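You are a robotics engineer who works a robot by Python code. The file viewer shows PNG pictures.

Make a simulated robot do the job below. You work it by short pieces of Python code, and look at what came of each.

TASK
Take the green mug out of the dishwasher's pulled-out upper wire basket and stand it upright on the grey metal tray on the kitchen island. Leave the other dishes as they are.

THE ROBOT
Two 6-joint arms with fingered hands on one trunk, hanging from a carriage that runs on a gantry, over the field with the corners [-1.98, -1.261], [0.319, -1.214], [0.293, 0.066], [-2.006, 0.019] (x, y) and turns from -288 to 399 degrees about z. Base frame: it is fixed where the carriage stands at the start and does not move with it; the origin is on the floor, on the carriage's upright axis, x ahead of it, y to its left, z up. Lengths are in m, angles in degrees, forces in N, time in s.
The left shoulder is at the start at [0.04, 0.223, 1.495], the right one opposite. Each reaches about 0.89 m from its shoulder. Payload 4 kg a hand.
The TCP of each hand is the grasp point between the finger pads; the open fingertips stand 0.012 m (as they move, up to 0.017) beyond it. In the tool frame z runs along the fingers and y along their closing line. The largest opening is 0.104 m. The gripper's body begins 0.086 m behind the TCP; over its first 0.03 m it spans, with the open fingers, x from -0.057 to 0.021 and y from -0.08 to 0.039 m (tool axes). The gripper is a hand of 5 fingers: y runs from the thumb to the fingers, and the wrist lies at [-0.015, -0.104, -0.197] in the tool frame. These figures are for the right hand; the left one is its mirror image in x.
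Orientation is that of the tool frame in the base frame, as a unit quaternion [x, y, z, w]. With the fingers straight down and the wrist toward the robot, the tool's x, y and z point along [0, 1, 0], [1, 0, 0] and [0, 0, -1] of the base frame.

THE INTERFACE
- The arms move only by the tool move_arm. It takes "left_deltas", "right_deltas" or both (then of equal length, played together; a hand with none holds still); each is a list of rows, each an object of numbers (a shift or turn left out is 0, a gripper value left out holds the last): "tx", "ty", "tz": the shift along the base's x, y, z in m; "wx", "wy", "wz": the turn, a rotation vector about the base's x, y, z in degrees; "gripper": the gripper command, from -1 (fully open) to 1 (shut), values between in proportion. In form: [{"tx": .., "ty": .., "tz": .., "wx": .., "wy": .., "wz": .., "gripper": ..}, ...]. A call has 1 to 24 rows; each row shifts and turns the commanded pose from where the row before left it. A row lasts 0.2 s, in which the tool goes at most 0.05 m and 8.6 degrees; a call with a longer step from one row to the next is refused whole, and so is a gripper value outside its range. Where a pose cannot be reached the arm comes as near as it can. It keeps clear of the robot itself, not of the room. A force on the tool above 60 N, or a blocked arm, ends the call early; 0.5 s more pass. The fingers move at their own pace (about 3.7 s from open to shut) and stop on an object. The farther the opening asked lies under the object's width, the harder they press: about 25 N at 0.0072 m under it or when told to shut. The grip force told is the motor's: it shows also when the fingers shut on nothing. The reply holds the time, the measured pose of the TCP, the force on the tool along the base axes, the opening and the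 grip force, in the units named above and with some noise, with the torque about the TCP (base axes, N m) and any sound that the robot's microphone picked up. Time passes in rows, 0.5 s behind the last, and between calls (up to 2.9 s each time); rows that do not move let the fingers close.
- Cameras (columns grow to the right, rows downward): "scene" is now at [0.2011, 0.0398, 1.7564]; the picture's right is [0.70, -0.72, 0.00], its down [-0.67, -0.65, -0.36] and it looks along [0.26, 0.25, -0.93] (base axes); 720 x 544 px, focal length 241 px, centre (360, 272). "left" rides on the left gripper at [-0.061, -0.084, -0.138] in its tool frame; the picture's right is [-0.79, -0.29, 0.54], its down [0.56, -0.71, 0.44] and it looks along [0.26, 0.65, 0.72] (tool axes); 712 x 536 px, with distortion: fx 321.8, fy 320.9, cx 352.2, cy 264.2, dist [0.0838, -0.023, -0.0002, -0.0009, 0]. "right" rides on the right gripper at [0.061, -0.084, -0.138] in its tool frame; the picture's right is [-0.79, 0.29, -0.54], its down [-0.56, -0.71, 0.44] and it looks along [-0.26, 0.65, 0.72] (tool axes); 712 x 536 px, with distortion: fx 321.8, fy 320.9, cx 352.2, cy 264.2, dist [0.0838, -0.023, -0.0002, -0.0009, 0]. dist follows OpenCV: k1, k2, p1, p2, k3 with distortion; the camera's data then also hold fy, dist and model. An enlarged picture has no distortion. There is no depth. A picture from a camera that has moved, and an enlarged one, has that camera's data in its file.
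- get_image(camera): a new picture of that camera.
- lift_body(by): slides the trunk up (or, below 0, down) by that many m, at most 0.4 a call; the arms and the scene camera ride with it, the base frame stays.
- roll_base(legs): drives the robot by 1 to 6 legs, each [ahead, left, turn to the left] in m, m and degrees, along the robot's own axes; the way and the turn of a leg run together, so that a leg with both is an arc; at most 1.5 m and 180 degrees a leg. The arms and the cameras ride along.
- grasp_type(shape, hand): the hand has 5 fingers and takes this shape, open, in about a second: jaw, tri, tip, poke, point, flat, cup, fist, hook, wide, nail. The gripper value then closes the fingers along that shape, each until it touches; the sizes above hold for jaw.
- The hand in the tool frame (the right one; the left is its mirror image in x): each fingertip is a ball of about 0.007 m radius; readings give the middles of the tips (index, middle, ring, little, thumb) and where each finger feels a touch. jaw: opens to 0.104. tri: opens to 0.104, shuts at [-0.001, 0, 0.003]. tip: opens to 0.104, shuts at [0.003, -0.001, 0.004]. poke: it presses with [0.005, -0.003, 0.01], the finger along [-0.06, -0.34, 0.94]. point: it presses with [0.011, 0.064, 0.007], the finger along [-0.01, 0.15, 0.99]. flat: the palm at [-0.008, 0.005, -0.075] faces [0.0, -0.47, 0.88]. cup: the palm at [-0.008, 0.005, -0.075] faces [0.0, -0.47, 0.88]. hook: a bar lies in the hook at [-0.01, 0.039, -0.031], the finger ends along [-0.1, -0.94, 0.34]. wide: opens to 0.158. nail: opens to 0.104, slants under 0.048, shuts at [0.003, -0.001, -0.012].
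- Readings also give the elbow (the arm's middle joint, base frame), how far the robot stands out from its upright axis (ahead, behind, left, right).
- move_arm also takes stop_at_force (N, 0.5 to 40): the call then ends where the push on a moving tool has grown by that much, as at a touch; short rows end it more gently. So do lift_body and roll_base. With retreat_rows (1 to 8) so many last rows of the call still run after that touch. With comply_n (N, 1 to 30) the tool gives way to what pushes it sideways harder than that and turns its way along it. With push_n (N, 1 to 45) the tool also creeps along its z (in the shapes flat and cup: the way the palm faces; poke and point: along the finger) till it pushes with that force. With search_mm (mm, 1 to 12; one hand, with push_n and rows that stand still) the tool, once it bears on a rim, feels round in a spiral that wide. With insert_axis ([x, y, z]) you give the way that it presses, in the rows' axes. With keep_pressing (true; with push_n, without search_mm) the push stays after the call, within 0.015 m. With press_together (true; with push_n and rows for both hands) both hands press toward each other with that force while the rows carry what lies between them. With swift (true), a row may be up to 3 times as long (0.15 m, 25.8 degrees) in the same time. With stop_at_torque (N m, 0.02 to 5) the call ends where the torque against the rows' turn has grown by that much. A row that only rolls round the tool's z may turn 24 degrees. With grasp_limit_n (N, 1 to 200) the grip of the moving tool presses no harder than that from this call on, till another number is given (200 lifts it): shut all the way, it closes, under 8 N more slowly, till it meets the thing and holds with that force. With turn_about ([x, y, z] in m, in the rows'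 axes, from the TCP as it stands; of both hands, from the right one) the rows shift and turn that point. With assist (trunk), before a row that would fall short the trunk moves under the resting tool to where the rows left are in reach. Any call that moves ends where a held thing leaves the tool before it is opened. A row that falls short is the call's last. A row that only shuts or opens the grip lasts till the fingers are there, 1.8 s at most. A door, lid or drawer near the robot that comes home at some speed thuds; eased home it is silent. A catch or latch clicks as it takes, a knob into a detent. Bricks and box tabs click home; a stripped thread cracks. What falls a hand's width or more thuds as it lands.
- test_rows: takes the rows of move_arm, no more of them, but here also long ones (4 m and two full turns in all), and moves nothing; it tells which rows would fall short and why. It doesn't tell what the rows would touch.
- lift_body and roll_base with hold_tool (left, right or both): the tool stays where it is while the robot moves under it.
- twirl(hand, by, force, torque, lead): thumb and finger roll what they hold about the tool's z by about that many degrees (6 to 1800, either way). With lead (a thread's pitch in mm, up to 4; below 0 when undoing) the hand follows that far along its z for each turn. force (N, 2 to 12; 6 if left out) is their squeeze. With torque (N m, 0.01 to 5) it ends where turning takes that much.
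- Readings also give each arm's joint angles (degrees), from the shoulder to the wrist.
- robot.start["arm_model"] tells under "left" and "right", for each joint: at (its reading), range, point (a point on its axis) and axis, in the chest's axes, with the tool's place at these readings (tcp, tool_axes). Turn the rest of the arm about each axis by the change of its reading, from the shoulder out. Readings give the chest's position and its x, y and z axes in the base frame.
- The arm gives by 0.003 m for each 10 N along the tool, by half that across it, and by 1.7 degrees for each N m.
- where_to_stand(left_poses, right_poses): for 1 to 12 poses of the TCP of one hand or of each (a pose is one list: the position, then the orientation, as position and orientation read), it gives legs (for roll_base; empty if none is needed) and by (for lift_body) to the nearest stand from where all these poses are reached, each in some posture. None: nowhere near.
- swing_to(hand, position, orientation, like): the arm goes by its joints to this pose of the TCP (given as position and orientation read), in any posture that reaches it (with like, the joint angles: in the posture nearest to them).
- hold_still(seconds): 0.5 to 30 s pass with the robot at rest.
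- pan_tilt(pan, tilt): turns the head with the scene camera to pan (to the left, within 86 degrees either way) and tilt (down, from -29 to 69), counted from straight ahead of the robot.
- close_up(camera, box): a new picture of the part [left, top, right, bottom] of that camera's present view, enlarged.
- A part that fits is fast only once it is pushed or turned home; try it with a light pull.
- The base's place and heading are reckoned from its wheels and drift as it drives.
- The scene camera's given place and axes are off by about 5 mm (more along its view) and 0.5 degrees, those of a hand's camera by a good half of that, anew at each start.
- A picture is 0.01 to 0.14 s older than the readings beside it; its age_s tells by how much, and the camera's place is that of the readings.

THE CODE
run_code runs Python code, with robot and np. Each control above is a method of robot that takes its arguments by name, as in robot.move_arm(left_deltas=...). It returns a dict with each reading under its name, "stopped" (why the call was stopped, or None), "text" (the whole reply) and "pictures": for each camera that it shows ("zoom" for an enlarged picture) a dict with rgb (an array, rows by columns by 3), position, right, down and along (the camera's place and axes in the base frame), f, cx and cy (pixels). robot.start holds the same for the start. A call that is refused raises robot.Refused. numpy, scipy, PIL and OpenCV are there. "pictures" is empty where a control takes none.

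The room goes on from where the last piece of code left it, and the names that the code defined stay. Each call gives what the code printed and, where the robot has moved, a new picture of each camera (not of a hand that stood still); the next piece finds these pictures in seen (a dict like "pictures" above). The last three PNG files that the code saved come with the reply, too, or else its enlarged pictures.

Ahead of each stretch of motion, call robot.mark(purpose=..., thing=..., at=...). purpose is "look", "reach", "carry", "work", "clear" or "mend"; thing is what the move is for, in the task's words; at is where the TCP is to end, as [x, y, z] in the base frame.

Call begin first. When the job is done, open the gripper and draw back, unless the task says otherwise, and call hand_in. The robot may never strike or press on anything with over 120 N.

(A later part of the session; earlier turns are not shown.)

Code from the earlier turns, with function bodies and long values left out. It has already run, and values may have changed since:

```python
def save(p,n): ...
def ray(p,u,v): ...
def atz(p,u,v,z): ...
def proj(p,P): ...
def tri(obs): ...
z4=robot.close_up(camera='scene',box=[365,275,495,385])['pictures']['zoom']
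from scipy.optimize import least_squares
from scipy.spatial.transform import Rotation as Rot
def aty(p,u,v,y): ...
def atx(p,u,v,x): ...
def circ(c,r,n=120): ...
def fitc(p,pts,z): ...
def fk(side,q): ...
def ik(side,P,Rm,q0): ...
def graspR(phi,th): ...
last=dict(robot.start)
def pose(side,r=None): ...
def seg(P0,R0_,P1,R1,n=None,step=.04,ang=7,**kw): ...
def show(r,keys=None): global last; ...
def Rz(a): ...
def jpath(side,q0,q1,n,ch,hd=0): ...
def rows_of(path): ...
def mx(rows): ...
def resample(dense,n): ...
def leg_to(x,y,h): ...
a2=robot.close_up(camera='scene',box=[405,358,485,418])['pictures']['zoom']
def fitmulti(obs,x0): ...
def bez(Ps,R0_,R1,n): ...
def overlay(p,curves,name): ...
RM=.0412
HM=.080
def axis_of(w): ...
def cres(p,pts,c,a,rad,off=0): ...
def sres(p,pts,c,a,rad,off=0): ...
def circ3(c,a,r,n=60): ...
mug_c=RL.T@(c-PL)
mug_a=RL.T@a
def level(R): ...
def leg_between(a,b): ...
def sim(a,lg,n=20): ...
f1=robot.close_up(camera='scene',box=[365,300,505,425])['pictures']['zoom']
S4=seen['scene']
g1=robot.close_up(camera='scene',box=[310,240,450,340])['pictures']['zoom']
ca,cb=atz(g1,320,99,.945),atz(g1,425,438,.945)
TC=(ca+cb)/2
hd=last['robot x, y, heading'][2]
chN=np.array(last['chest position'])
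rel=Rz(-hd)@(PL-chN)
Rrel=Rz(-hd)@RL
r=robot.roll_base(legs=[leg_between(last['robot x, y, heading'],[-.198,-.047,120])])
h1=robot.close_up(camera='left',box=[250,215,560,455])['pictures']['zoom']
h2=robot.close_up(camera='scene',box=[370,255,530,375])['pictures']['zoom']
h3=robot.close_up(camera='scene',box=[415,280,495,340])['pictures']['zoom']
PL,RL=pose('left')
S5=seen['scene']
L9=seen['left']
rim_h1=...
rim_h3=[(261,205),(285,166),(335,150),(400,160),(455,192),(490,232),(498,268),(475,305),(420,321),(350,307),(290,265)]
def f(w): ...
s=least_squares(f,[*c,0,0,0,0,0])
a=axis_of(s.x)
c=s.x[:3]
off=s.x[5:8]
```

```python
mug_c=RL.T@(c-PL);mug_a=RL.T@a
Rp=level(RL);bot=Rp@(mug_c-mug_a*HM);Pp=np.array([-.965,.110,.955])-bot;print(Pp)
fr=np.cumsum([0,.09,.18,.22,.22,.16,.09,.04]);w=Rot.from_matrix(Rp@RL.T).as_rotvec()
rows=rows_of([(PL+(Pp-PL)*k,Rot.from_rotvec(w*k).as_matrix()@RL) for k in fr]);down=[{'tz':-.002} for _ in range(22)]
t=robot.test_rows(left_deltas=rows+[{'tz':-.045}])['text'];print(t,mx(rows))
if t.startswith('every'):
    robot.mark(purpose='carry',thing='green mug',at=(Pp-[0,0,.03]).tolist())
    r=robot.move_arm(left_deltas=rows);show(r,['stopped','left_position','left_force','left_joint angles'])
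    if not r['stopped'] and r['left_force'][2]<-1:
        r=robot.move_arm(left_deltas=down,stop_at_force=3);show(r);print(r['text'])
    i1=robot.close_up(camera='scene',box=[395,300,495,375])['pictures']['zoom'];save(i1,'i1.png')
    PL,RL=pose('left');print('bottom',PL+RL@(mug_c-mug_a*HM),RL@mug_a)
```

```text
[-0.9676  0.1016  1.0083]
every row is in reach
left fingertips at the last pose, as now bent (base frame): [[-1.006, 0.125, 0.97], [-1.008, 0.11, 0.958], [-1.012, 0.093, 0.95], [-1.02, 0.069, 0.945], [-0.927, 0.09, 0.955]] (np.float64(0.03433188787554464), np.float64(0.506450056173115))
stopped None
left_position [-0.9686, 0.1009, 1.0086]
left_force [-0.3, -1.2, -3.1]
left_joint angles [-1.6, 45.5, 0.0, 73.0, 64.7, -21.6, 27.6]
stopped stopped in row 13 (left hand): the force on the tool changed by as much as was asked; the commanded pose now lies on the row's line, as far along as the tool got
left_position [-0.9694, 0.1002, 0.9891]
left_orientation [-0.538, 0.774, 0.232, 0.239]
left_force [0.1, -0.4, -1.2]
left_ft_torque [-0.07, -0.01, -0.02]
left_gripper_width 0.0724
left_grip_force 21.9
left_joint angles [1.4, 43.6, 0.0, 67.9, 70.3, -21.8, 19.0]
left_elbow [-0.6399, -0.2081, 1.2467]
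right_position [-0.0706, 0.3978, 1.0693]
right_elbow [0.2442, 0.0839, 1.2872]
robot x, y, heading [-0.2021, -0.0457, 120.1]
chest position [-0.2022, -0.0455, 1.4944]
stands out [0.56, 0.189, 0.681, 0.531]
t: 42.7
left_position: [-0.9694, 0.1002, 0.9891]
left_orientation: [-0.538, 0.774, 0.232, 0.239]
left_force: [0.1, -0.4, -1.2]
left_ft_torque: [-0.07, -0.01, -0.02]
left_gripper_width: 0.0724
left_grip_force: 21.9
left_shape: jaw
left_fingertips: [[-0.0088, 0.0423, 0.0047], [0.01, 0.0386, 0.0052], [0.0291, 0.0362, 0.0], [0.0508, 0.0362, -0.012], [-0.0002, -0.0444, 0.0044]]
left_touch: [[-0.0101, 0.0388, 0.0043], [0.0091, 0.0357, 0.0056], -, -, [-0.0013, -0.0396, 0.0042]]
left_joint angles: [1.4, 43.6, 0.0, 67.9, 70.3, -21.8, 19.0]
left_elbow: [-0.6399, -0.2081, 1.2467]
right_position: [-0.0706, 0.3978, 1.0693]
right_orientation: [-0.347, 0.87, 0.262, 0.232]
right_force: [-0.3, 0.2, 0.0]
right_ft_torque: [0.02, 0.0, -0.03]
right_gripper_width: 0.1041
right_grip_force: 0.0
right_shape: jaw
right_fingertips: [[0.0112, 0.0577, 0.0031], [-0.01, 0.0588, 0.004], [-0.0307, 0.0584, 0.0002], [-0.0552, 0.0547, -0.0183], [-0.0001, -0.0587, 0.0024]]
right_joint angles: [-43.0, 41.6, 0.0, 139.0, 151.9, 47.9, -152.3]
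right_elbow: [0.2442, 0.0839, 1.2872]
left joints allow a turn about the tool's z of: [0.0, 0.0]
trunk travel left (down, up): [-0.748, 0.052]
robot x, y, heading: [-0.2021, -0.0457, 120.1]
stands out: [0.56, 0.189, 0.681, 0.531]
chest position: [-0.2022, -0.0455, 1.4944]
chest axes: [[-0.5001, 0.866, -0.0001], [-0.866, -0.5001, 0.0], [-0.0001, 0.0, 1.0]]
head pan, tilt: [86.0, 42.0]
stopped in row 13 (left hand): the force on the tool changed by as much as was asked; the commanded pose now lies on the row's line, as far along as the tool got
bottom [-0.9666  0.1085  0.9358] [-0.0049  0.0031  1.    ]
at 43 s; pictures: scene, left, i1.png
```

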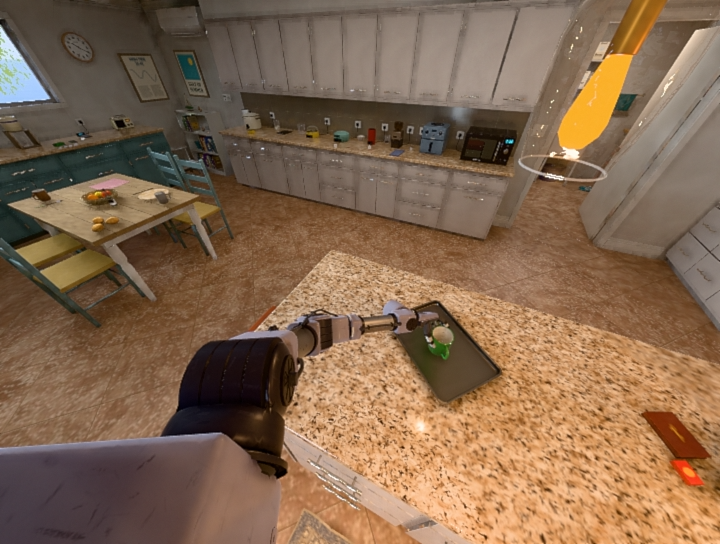

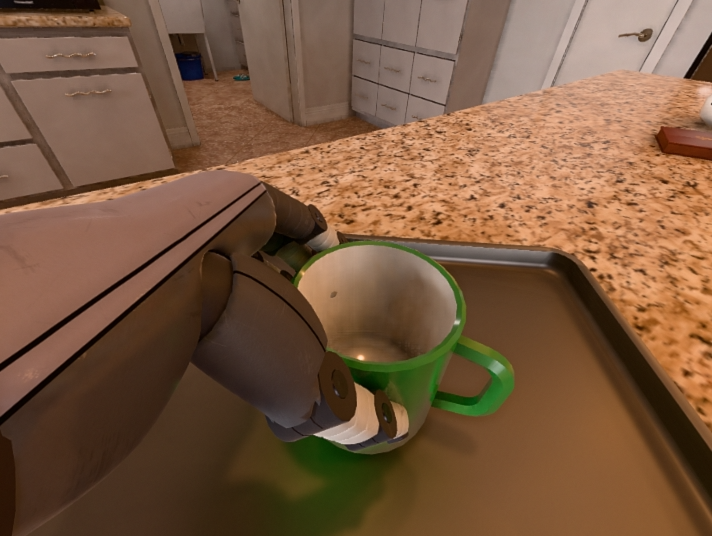

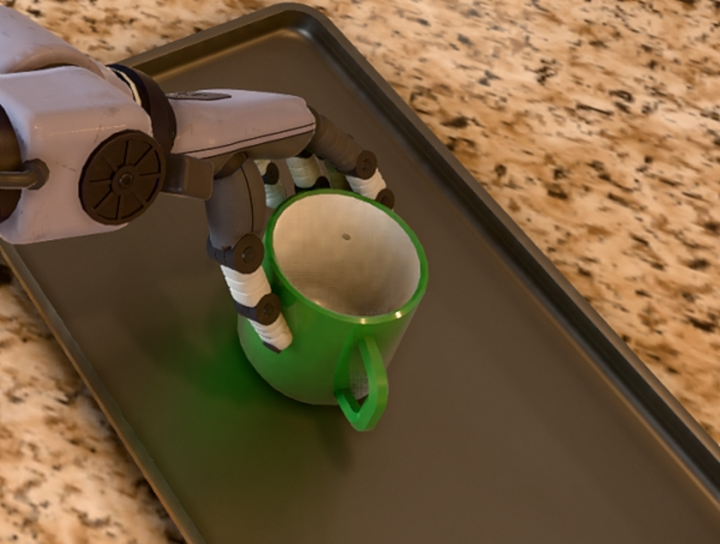

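```python
r=robot.hold_still(seconds=.8);show(r,['left_position','left_mean force'])
if r['left_mean force'][2]>-2.0:
    robot.mark(purpose='clear',thing='green mug',at=(PL-RL[:,2]*.12+[0,0,.03]).tolist())
    r=robot.move_arm(left_deltas=[{'gripper':-1}]);show(r,['stopped','left_position','left_force','left_gripper_width','left_grip_force','left_touch','left_fingertips']);print([l for l in r['text'].split('\n') if 'sound' in l or 'hear' in l])
    i2=robot.close_up(camera='scene',box=[395,300,495,375])['pictures']['zoom'];save(i2,'i2.png')
```

```text
left_position [-0.9689, 0.1007, 0.9894]
left_mean force [-0.46, -0.11, -0.36]
stopped None
left_position [-0.9689, 0.1007, 0.9894]
left_force [0.5, -0.3, 0.3]
left_gripper_width 0.0962
left_grip_force 0.0
left_touch None
left_fingertips [[-0.011, 0.0585, 0.0031], [0.0097, 0.0592, 0.0036], [0.0305, 0.0593, 0.0015], [0.0551, 0.0554, -0.0181], [-0.0001, -0.059, 0.0005]]
[]
at 47 s; pictures: scene, left, i2.png
```

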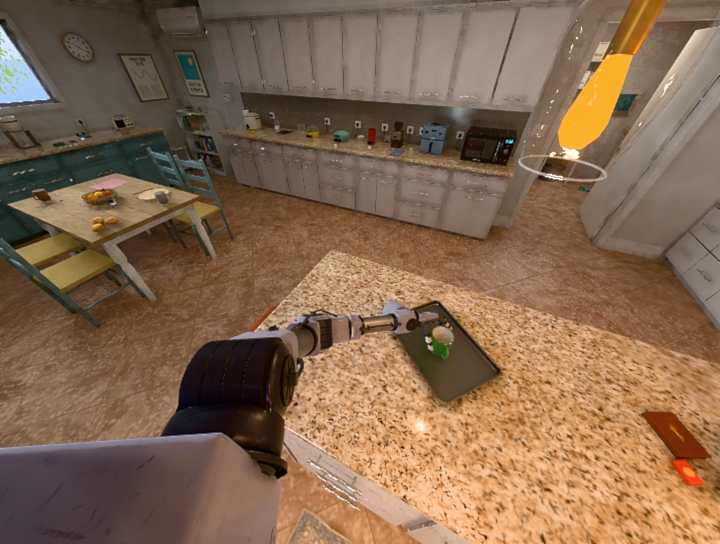

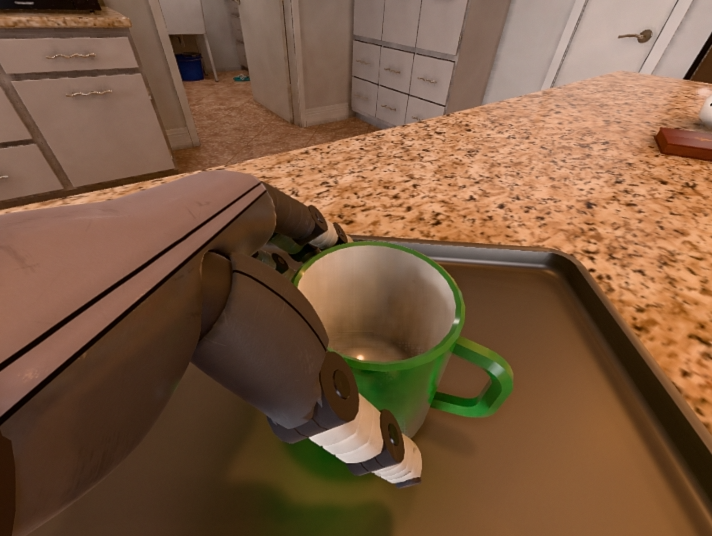

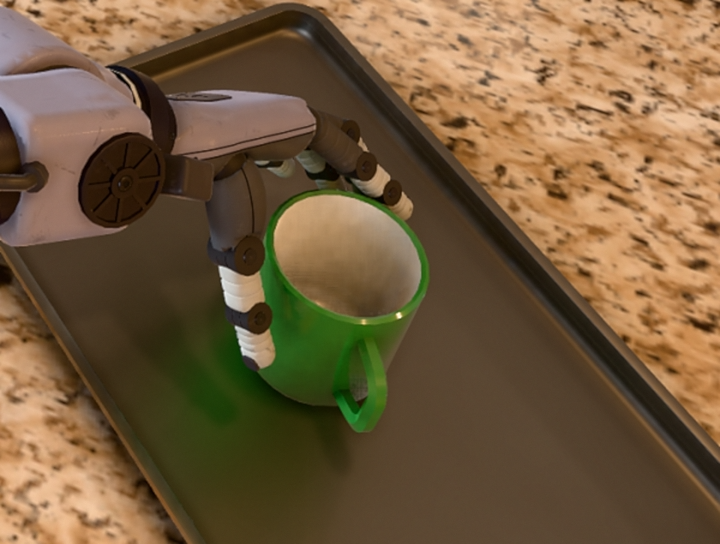

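```python
PL,RL=pose('left');End=PL-RL[:,2]*.07+[0,0,.10]
rows=rows_of(bez([PL,PL-RL[:,2]*.08,End],RL,RL,7))
t=robot.test_rows(left_deltas=rows)['text'];print(t)
hd=last['robot x, y, heading'][2];chN=np.array(last['chest position'])
print(ik('left',Rz(-hd)@(End-chN),Rz(-hd)@RL,last['left_joint angles']))
if t.startswith('every'):
    robot.mark(purpose='clear',thing='green mug',at=End.tolist())
    r=robot.move_arm(left_deltas=rows);show(r)
    j1=robot.close_up(camera='scene',box=[370,290,520,410])['pictures']['zoom'];save(j1,'j1.png')
    j2=robot.close_up(camera='scene',box=[395,300,495,375])['pictures']['zoom'];save(j2,'j2.png')
print('bowl before/after',atz(a2,187,184,.6),atz(f1,319,340,.6))
print('dark before/after',atz(z4,271,135,.655),atz(f1,345,136,.655))
```

```text
every row is in reach
left fingertips at the last pose, as now bent (base frame): [[-1.028, 0.087, 1.154], [-1.035, 0.073, 1.141], [-1.042, 0.056, 1.13], [-1.048, 0.025, 1.129], [-0.921, 0.041, 1.136]]
(array([-32.6472,  76.1661,   0.    ,  86.7914,  22.6204,  -1.0395,
       104.4605]), np.float64(1.9175348300048714e-10))
stopped None
left_position [-0.9763, 0.059, 1.1434]
left_orientation [-0.537, 0.775, 0.234, 0.238]
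left_force [1.3, -0.3, 0.3]
left_ft_torque [0.02, 0.01, 0.01]
left_gripper_width 0.0962
left_grip_force 0.0
left_joint angles [-32.3, 75.7, 0.0, 87.0, 22.8, -1.4, 103.8]
left_elbow [-0.6902, -0.3061, 1.4056]
right_position [-0.0707, 0.3979, 1.0693]
right_elbow [0.2442, 0.0839, 1.2872]
robot x, y, heading [-0.2021, -0.0457, 120.1]
chest position [-0.2023, -0.0454, 1.4945]
stands out [0.539, 0.188, 0.708, 0.531]
bowl before/after [0.5609 0.7984 0.6   ] [0.56   0.7984 0.6   ]
dark before/after [0.5544 1.0423 0.655 ] [0.5602 1.0439 0.655 ]
at 53 s; pictures: scene, left, j1.png, j2.png
```

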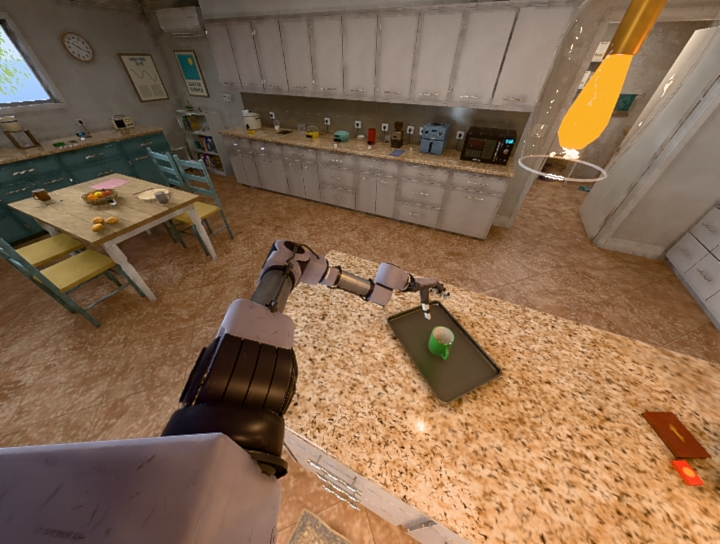

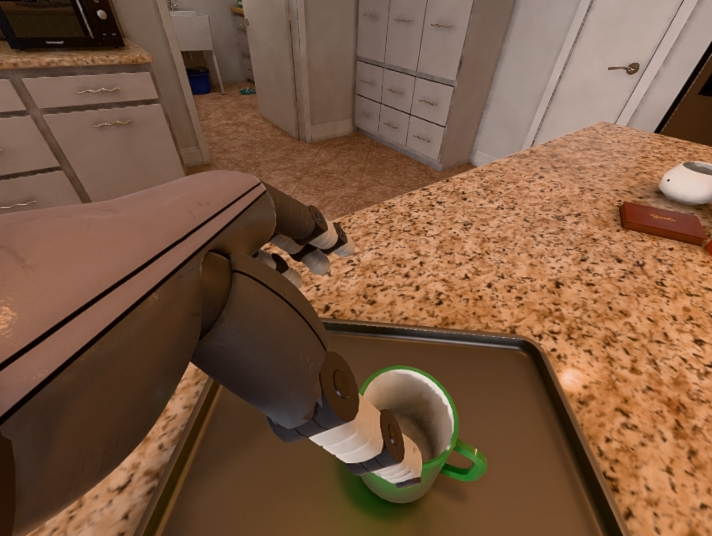

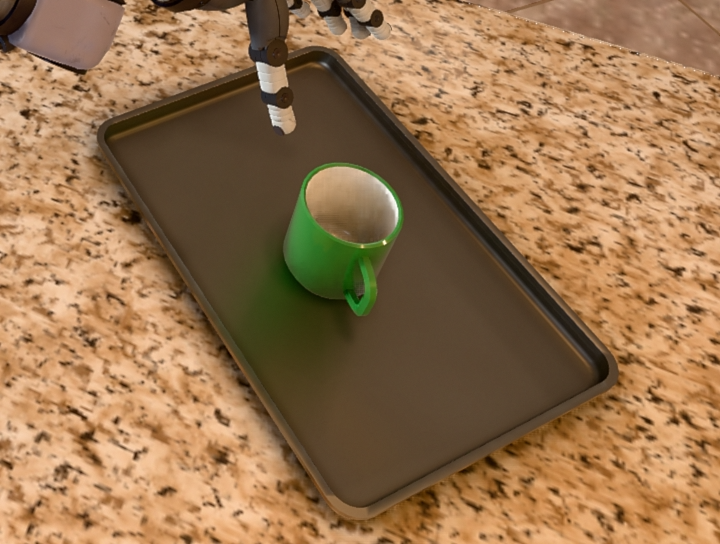

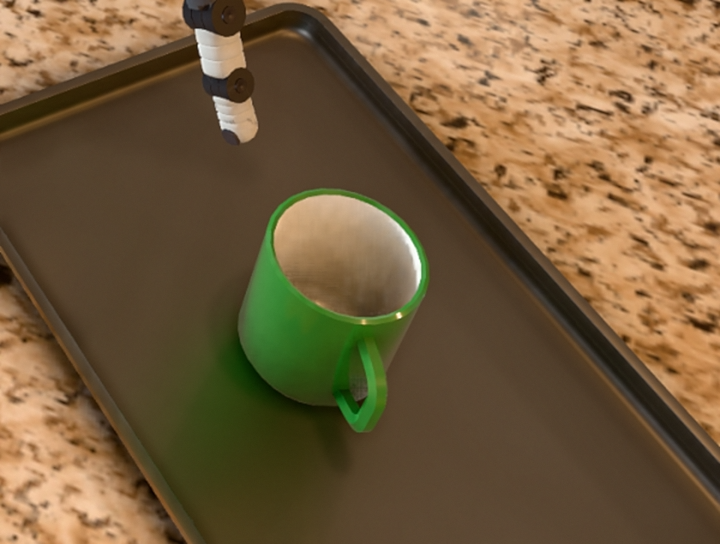

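Request:
hand_in()

```text
Handed in.
```

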